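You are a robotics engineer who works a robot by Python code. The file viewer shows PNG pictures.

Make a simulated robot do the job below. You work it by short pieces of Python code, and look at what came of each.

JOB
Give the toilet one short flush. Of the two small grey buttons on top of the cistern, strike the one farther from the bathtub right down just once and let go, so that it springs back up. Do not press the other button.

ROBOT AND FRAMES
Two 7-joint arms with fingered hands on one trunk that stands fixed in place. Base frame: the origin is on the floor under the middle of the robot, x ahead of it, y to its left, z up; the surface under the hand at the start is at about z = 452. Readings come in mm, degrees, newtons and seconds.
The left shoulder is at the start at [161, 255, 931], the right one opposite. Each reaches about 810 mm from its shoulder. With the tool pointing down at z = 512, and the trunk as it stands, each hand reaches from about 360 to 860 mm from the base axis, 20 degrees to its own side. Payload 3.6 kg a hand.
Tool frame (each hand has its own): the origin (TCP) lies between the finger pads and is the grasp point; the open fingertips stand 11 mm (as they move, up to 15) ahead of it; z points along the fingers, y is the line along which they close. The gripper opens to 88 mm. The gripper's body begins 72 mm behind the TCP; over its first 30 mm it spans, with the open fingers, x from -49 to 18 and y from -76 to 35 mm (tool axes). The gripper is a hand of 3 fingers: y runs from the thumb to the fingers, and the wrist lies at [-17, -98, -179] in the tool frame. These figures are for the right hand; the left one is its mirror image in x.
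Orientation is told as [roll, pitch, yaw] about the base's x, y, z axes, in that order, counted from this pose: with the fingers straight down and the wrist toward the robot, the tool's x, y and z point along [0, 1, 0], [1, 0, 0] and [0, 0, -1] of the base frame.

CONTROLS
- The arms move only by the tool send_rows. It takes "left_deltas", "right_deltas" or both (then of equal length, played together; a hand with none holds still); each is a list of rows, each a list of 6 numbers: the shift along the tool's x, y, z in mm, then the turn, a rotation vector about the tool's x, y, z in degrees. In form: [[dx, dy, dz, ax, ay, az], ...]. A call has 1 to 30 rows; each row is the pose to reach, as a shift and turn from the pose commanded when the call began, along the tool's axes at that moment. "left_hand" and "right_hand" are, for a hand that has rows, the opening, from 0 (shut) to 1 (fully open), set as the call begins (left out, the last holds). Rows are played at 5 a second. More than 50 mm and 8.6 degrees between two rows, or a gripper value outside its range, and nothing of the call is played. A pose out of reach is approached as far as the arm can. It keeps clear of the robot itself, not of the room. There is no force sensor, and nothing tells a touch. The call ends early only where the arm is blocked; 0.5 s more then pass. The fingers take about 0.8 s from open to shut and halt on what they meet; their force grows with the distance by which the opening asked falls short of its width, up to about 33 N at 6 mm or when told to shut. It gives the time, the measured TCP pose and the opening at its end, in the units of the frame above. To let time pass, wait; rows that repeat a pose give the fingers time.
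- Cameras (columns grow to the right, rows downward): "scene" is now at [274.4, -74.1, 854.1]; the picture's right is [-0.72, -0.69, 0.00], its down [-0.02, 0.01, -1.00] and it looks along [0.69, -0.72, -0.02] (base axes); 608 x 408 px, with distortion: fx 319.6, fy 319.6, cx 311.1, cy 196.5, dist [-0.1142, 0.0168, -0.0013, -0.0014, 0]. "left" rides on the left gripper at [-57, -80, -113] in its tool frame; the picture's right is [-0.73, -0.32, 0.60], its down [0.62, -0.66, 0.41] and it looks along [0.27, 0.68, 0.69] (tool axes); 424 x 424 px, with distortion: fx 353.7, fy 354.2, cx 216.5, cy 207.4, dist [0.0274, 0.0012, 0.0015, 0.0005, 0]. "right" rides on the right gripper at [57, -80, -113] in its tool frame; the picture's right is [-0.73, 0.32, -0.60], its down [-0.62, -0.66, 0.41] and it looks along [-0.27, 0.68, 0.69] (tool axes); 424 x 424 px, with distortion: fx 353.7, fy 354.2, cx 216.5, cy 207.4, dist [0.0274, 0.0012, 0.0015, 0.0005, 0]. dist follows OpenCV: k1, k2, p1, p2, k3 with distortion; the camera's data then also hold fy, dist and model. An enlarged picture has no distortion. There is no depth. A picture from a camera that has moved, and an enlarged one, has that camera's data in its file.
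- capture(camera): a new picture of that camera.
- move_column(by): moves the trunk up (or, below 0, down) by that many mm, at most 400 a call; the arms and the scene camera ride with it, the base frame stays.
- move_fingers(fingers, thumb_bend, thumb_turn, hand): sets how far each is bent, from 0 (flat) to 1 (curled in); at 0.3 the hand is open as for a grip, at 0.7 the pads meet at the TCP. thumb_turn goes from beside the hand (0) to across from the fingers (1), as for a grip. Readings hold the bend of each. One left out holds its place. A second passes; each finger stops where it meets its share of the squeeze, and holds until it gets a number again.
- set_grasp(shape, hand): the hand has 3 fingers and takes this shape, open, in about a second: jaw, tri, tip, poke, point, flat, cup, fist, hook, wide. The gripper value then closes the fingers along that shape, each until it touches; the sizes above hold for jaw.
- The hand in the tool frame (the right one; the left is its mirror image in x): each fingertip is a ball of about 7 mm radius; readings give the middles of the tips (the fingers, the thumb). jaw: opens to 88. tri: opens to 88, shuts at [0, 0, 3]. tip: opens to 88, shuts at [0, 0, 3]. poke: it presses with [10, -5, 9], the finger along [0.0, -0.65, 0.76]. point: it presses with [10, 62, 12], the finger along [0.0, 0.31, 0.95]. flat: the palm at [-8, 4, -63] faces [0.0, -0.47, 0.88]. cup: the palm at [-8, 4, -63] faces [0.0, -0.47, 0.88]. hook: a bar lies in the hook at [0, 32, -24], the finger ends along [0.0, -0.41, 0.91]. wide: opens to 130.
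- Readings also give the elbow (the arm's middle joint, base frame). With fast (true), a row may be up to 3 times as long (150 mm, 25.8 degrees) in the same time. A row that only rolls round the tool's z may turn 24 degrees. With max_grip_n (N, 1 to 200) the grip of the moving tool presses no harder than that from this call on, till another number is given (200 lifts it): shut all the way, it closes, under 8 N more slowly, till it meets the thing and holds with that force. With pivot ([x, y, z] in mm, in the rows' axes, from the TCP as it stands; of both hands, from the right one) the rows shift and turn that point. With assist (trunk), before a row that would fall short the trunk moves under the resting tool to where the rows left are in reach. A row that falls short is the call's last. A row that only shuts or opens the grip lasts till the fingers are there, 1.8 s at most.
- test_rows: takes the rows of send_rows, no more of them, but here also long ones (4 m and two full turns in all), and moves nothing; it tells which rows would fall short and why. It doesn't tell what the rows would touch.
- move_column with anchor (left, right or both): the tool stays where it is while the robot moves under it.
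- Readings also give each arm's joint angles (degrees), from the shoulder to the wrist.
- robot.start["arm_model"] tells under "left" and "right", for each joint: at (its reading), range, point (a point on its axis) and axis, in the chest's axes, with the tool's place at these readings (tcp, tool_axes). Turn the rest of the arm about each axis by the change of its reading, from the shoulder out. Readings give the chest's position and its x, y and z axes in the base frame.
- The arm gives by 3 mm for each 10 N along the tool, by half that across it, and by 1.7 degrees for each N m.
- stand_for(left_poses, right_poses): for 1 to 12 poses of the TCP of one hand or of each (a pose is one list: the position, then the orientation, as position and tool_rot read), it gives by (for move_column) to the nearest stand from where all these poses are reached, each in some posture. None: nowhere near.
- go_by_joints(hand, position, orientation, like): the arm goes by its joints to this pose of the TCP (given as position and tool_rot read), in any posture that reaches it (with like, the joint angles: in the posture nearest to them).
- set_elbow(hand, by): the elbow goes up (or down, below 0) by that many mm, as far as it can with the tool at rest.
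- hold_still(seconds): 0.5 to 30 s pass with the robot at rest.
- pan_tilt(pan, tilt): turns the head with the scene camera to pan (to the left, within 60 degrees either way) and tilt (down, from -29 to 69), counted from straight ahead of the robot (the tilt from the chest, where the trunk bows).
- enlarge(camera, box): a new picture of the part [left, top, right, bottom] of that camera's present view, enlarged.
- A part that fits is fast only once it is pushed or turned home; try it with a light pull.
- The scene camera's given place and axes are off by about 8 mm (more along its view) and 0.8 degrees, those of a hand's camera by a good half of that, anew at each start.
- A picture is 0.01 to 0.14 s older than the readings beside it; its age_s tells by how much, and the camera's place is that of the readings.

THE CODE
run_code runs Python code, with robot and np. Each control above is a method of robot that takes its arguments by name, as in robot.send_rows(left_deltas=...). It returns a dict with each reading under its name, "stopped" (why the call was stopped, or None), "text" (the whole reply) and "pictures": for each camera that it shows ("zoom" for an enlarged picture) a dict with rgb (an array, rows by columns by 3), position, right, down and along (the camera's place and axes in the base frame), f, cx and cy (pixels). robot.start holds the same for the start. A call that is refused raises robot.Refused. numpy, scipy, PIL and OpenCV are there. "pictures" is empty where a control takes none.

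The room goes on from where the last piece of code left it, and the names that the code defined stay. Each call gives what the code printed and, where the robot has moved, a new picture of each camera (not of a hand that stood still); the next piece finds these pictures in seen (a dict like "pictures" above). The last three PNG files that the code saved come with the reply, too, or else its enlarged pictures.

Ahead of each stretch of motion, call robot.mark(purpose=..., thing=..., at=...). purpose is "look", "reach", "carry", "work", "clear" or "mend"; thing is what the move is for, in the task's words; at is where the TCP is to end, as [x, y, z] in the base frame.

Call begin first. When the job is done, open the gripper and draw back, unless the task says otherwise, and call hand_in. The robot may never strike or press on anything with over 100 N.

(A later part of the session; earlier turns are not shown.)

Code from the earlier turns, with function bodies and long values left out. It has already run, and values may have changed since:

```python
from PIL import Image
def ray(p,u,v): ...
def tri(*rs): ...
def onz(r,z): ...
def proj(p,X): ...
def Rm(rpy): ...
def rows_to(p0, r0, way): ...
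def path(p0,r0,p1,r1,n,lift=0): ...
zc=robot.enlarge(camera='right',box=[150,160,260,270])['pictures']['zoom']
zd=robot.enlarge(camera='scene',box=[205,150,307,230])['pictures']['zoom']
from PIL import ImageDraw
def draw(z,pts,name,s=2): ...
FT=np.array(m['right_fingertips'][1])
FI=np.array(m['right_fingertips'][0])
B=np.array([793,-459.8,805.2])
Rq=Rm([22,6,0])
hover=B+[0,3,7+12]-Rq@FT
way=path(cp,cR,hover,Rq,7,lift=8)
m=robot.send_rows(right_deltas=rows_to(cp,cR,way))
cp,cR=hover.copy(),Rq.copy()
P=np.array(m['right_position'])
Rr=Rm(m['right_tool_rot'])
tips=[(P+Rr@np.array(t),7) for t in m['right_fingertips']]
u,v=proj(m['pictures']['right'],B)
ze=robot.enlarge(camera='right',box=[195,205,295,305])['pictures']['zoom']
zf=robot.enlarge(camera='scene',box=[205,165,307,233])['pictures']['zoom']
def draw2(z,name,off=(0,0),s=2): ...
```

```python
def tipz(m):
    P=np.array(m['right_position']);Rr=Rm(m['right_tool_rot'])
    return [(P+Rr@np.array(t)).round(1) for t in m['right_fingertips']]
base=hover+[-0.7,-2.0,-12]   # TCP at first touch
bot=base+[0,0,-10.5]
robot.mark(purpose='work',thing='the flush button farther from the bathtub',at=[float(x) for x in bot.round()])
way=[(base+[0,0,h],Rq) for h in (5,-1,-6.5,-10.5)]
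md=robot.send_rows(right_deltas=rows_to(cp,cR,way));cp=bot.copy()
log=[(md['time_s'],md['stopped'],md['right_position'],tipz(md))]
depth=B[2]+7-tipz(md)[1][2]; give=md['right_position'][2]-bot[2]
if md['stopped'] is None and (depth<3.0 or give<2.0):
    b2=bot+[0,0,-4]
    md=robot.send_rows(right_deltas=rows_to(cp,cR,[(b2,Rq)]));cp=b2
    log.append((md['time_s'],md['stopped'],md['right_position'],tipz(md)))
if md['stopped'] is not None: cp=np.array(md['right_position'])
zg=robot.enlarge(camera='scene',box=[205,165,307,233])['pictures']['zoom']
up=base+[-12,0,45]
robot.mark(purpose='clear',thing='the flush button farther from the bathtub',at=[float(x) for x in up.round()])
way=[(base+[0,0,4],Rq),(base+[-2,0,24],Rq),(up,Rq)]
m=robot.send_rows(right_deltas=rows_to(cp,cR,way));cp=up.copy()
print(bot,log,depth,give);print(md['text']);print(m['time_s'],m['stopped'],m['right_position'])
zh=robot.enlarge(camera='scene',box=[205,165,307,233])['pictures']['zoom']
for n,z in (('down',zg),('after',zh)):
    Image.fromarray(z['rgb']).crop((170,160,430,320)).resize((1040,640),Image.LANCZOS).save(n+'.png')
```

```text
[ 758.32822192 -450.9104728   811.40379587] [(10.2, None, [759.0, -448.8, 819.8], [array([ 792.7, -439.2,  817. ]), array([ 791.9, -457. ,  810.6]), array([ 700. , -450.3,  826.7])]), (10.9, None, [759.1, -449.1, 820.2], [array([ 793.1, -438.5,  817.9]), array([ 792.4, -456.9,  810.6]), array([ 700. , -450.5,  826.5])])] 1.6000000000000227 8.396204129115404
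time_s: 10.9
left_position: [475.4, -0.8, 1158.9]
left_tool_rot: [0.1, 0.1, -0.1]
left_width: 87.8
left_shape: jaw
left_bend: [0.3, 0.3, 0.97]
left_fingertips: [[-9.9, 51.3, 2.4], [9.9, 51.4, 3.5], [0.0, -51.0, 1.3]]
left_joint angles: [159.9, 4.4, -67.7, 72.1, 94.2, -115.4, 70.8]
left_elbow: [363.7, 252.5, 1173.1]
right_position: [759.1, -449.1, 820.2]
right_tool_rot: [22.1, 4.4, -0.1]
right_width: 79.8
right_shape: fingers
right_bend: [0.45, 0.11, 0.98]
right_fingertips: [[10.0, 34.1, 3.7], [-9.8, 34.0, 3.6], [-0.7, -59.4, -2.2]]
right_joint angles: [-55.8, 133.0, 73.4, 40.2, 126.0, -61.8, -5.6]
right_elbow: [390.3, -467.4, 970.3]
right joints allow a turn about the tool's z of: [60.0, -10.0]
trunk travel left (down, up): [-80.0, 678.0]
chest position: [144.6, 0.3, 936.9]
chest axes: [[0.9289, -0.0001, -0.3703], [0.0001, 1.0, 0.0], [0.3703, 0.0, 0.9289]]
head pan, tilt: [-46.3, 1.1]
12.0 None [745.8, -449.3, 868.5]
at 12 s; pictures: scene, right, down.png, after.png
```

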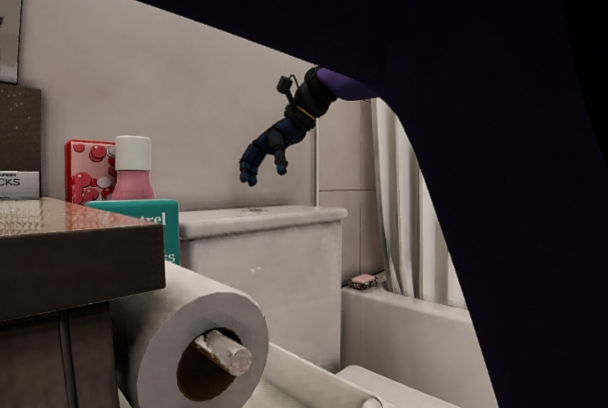

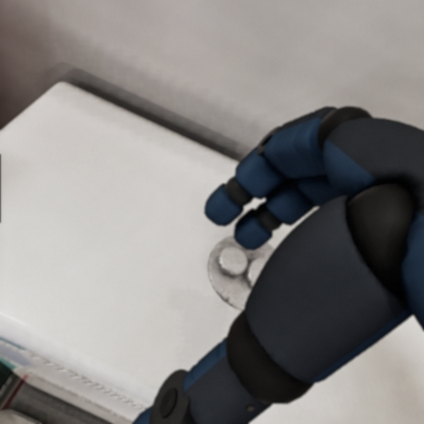

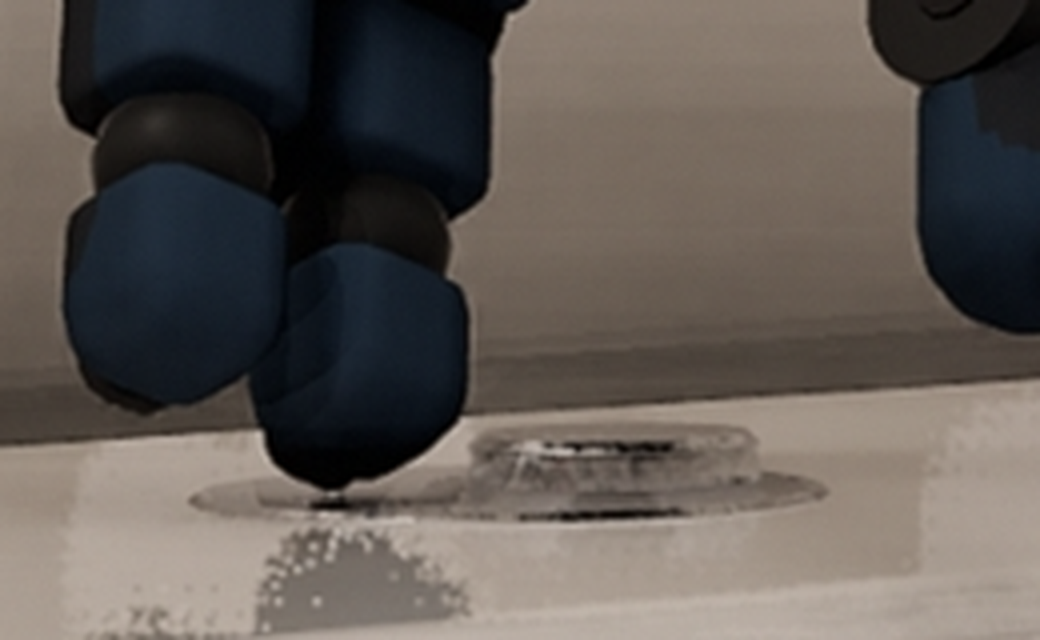

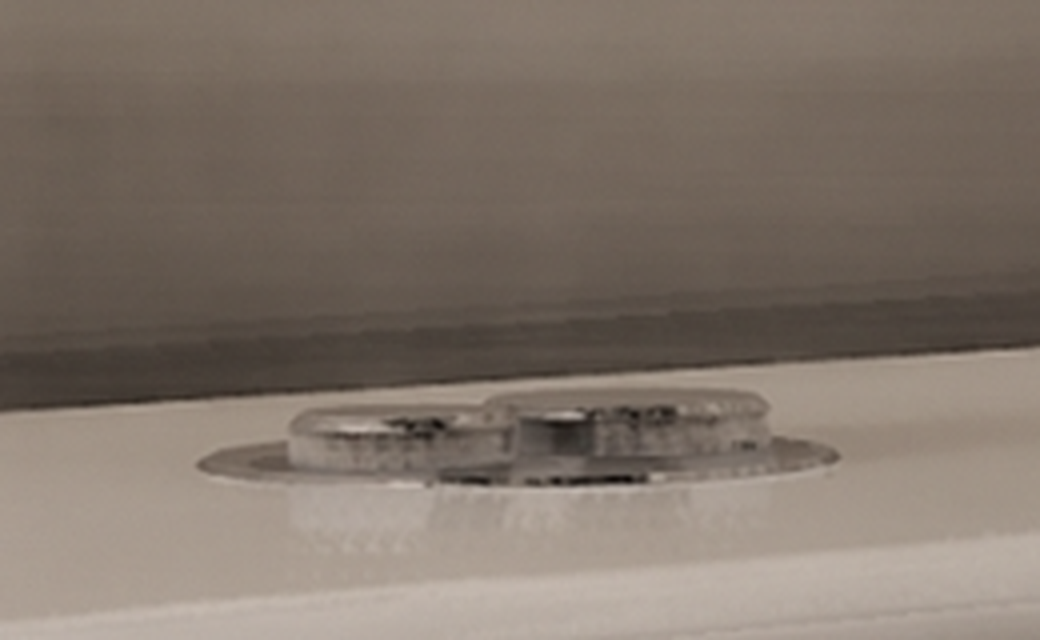

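```python
end=np.array([570,-450,955.])
robot.mark(purpose='clear',thing='the flush button farther from the bathtub',at=[float(x) for x in end])
way=path(cp,cR,end,Rm([8,0,0]),6,lift=10)
m=robot.send_rows(right_deltas=rows_to(cp,cR,way));print(m['stopped'],m['right_position'],m['right_width'])
zi=robot.enlarge(camera='scene',box=[205,175,307,243])['pictures']['zoom']
```

```text
None [568.3, -448.0, 956.2] 79.6
at 14 s; pictures: scene, right, 036_zoom.png
```

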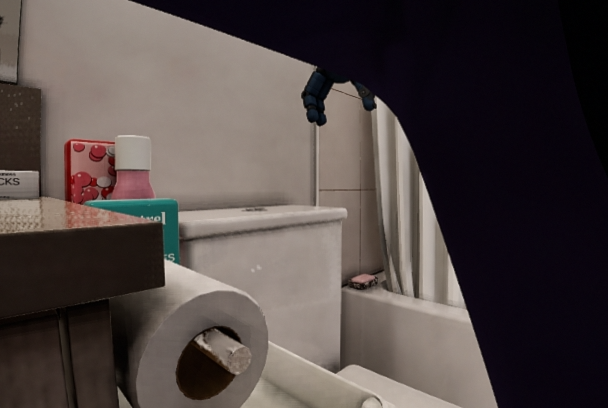

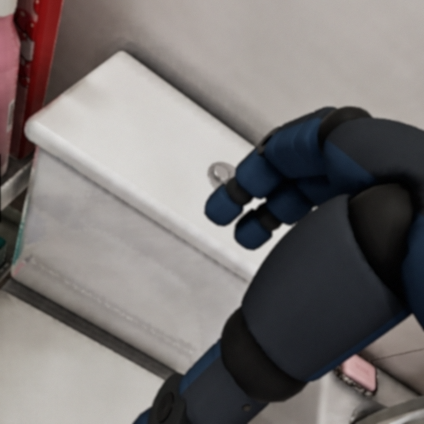

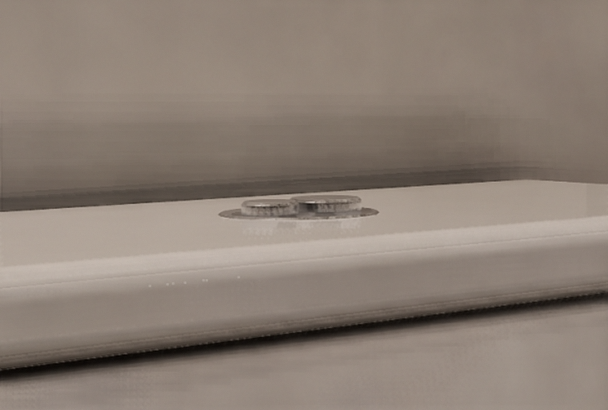

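Request:
hand_in()

```text
Handed in.
```

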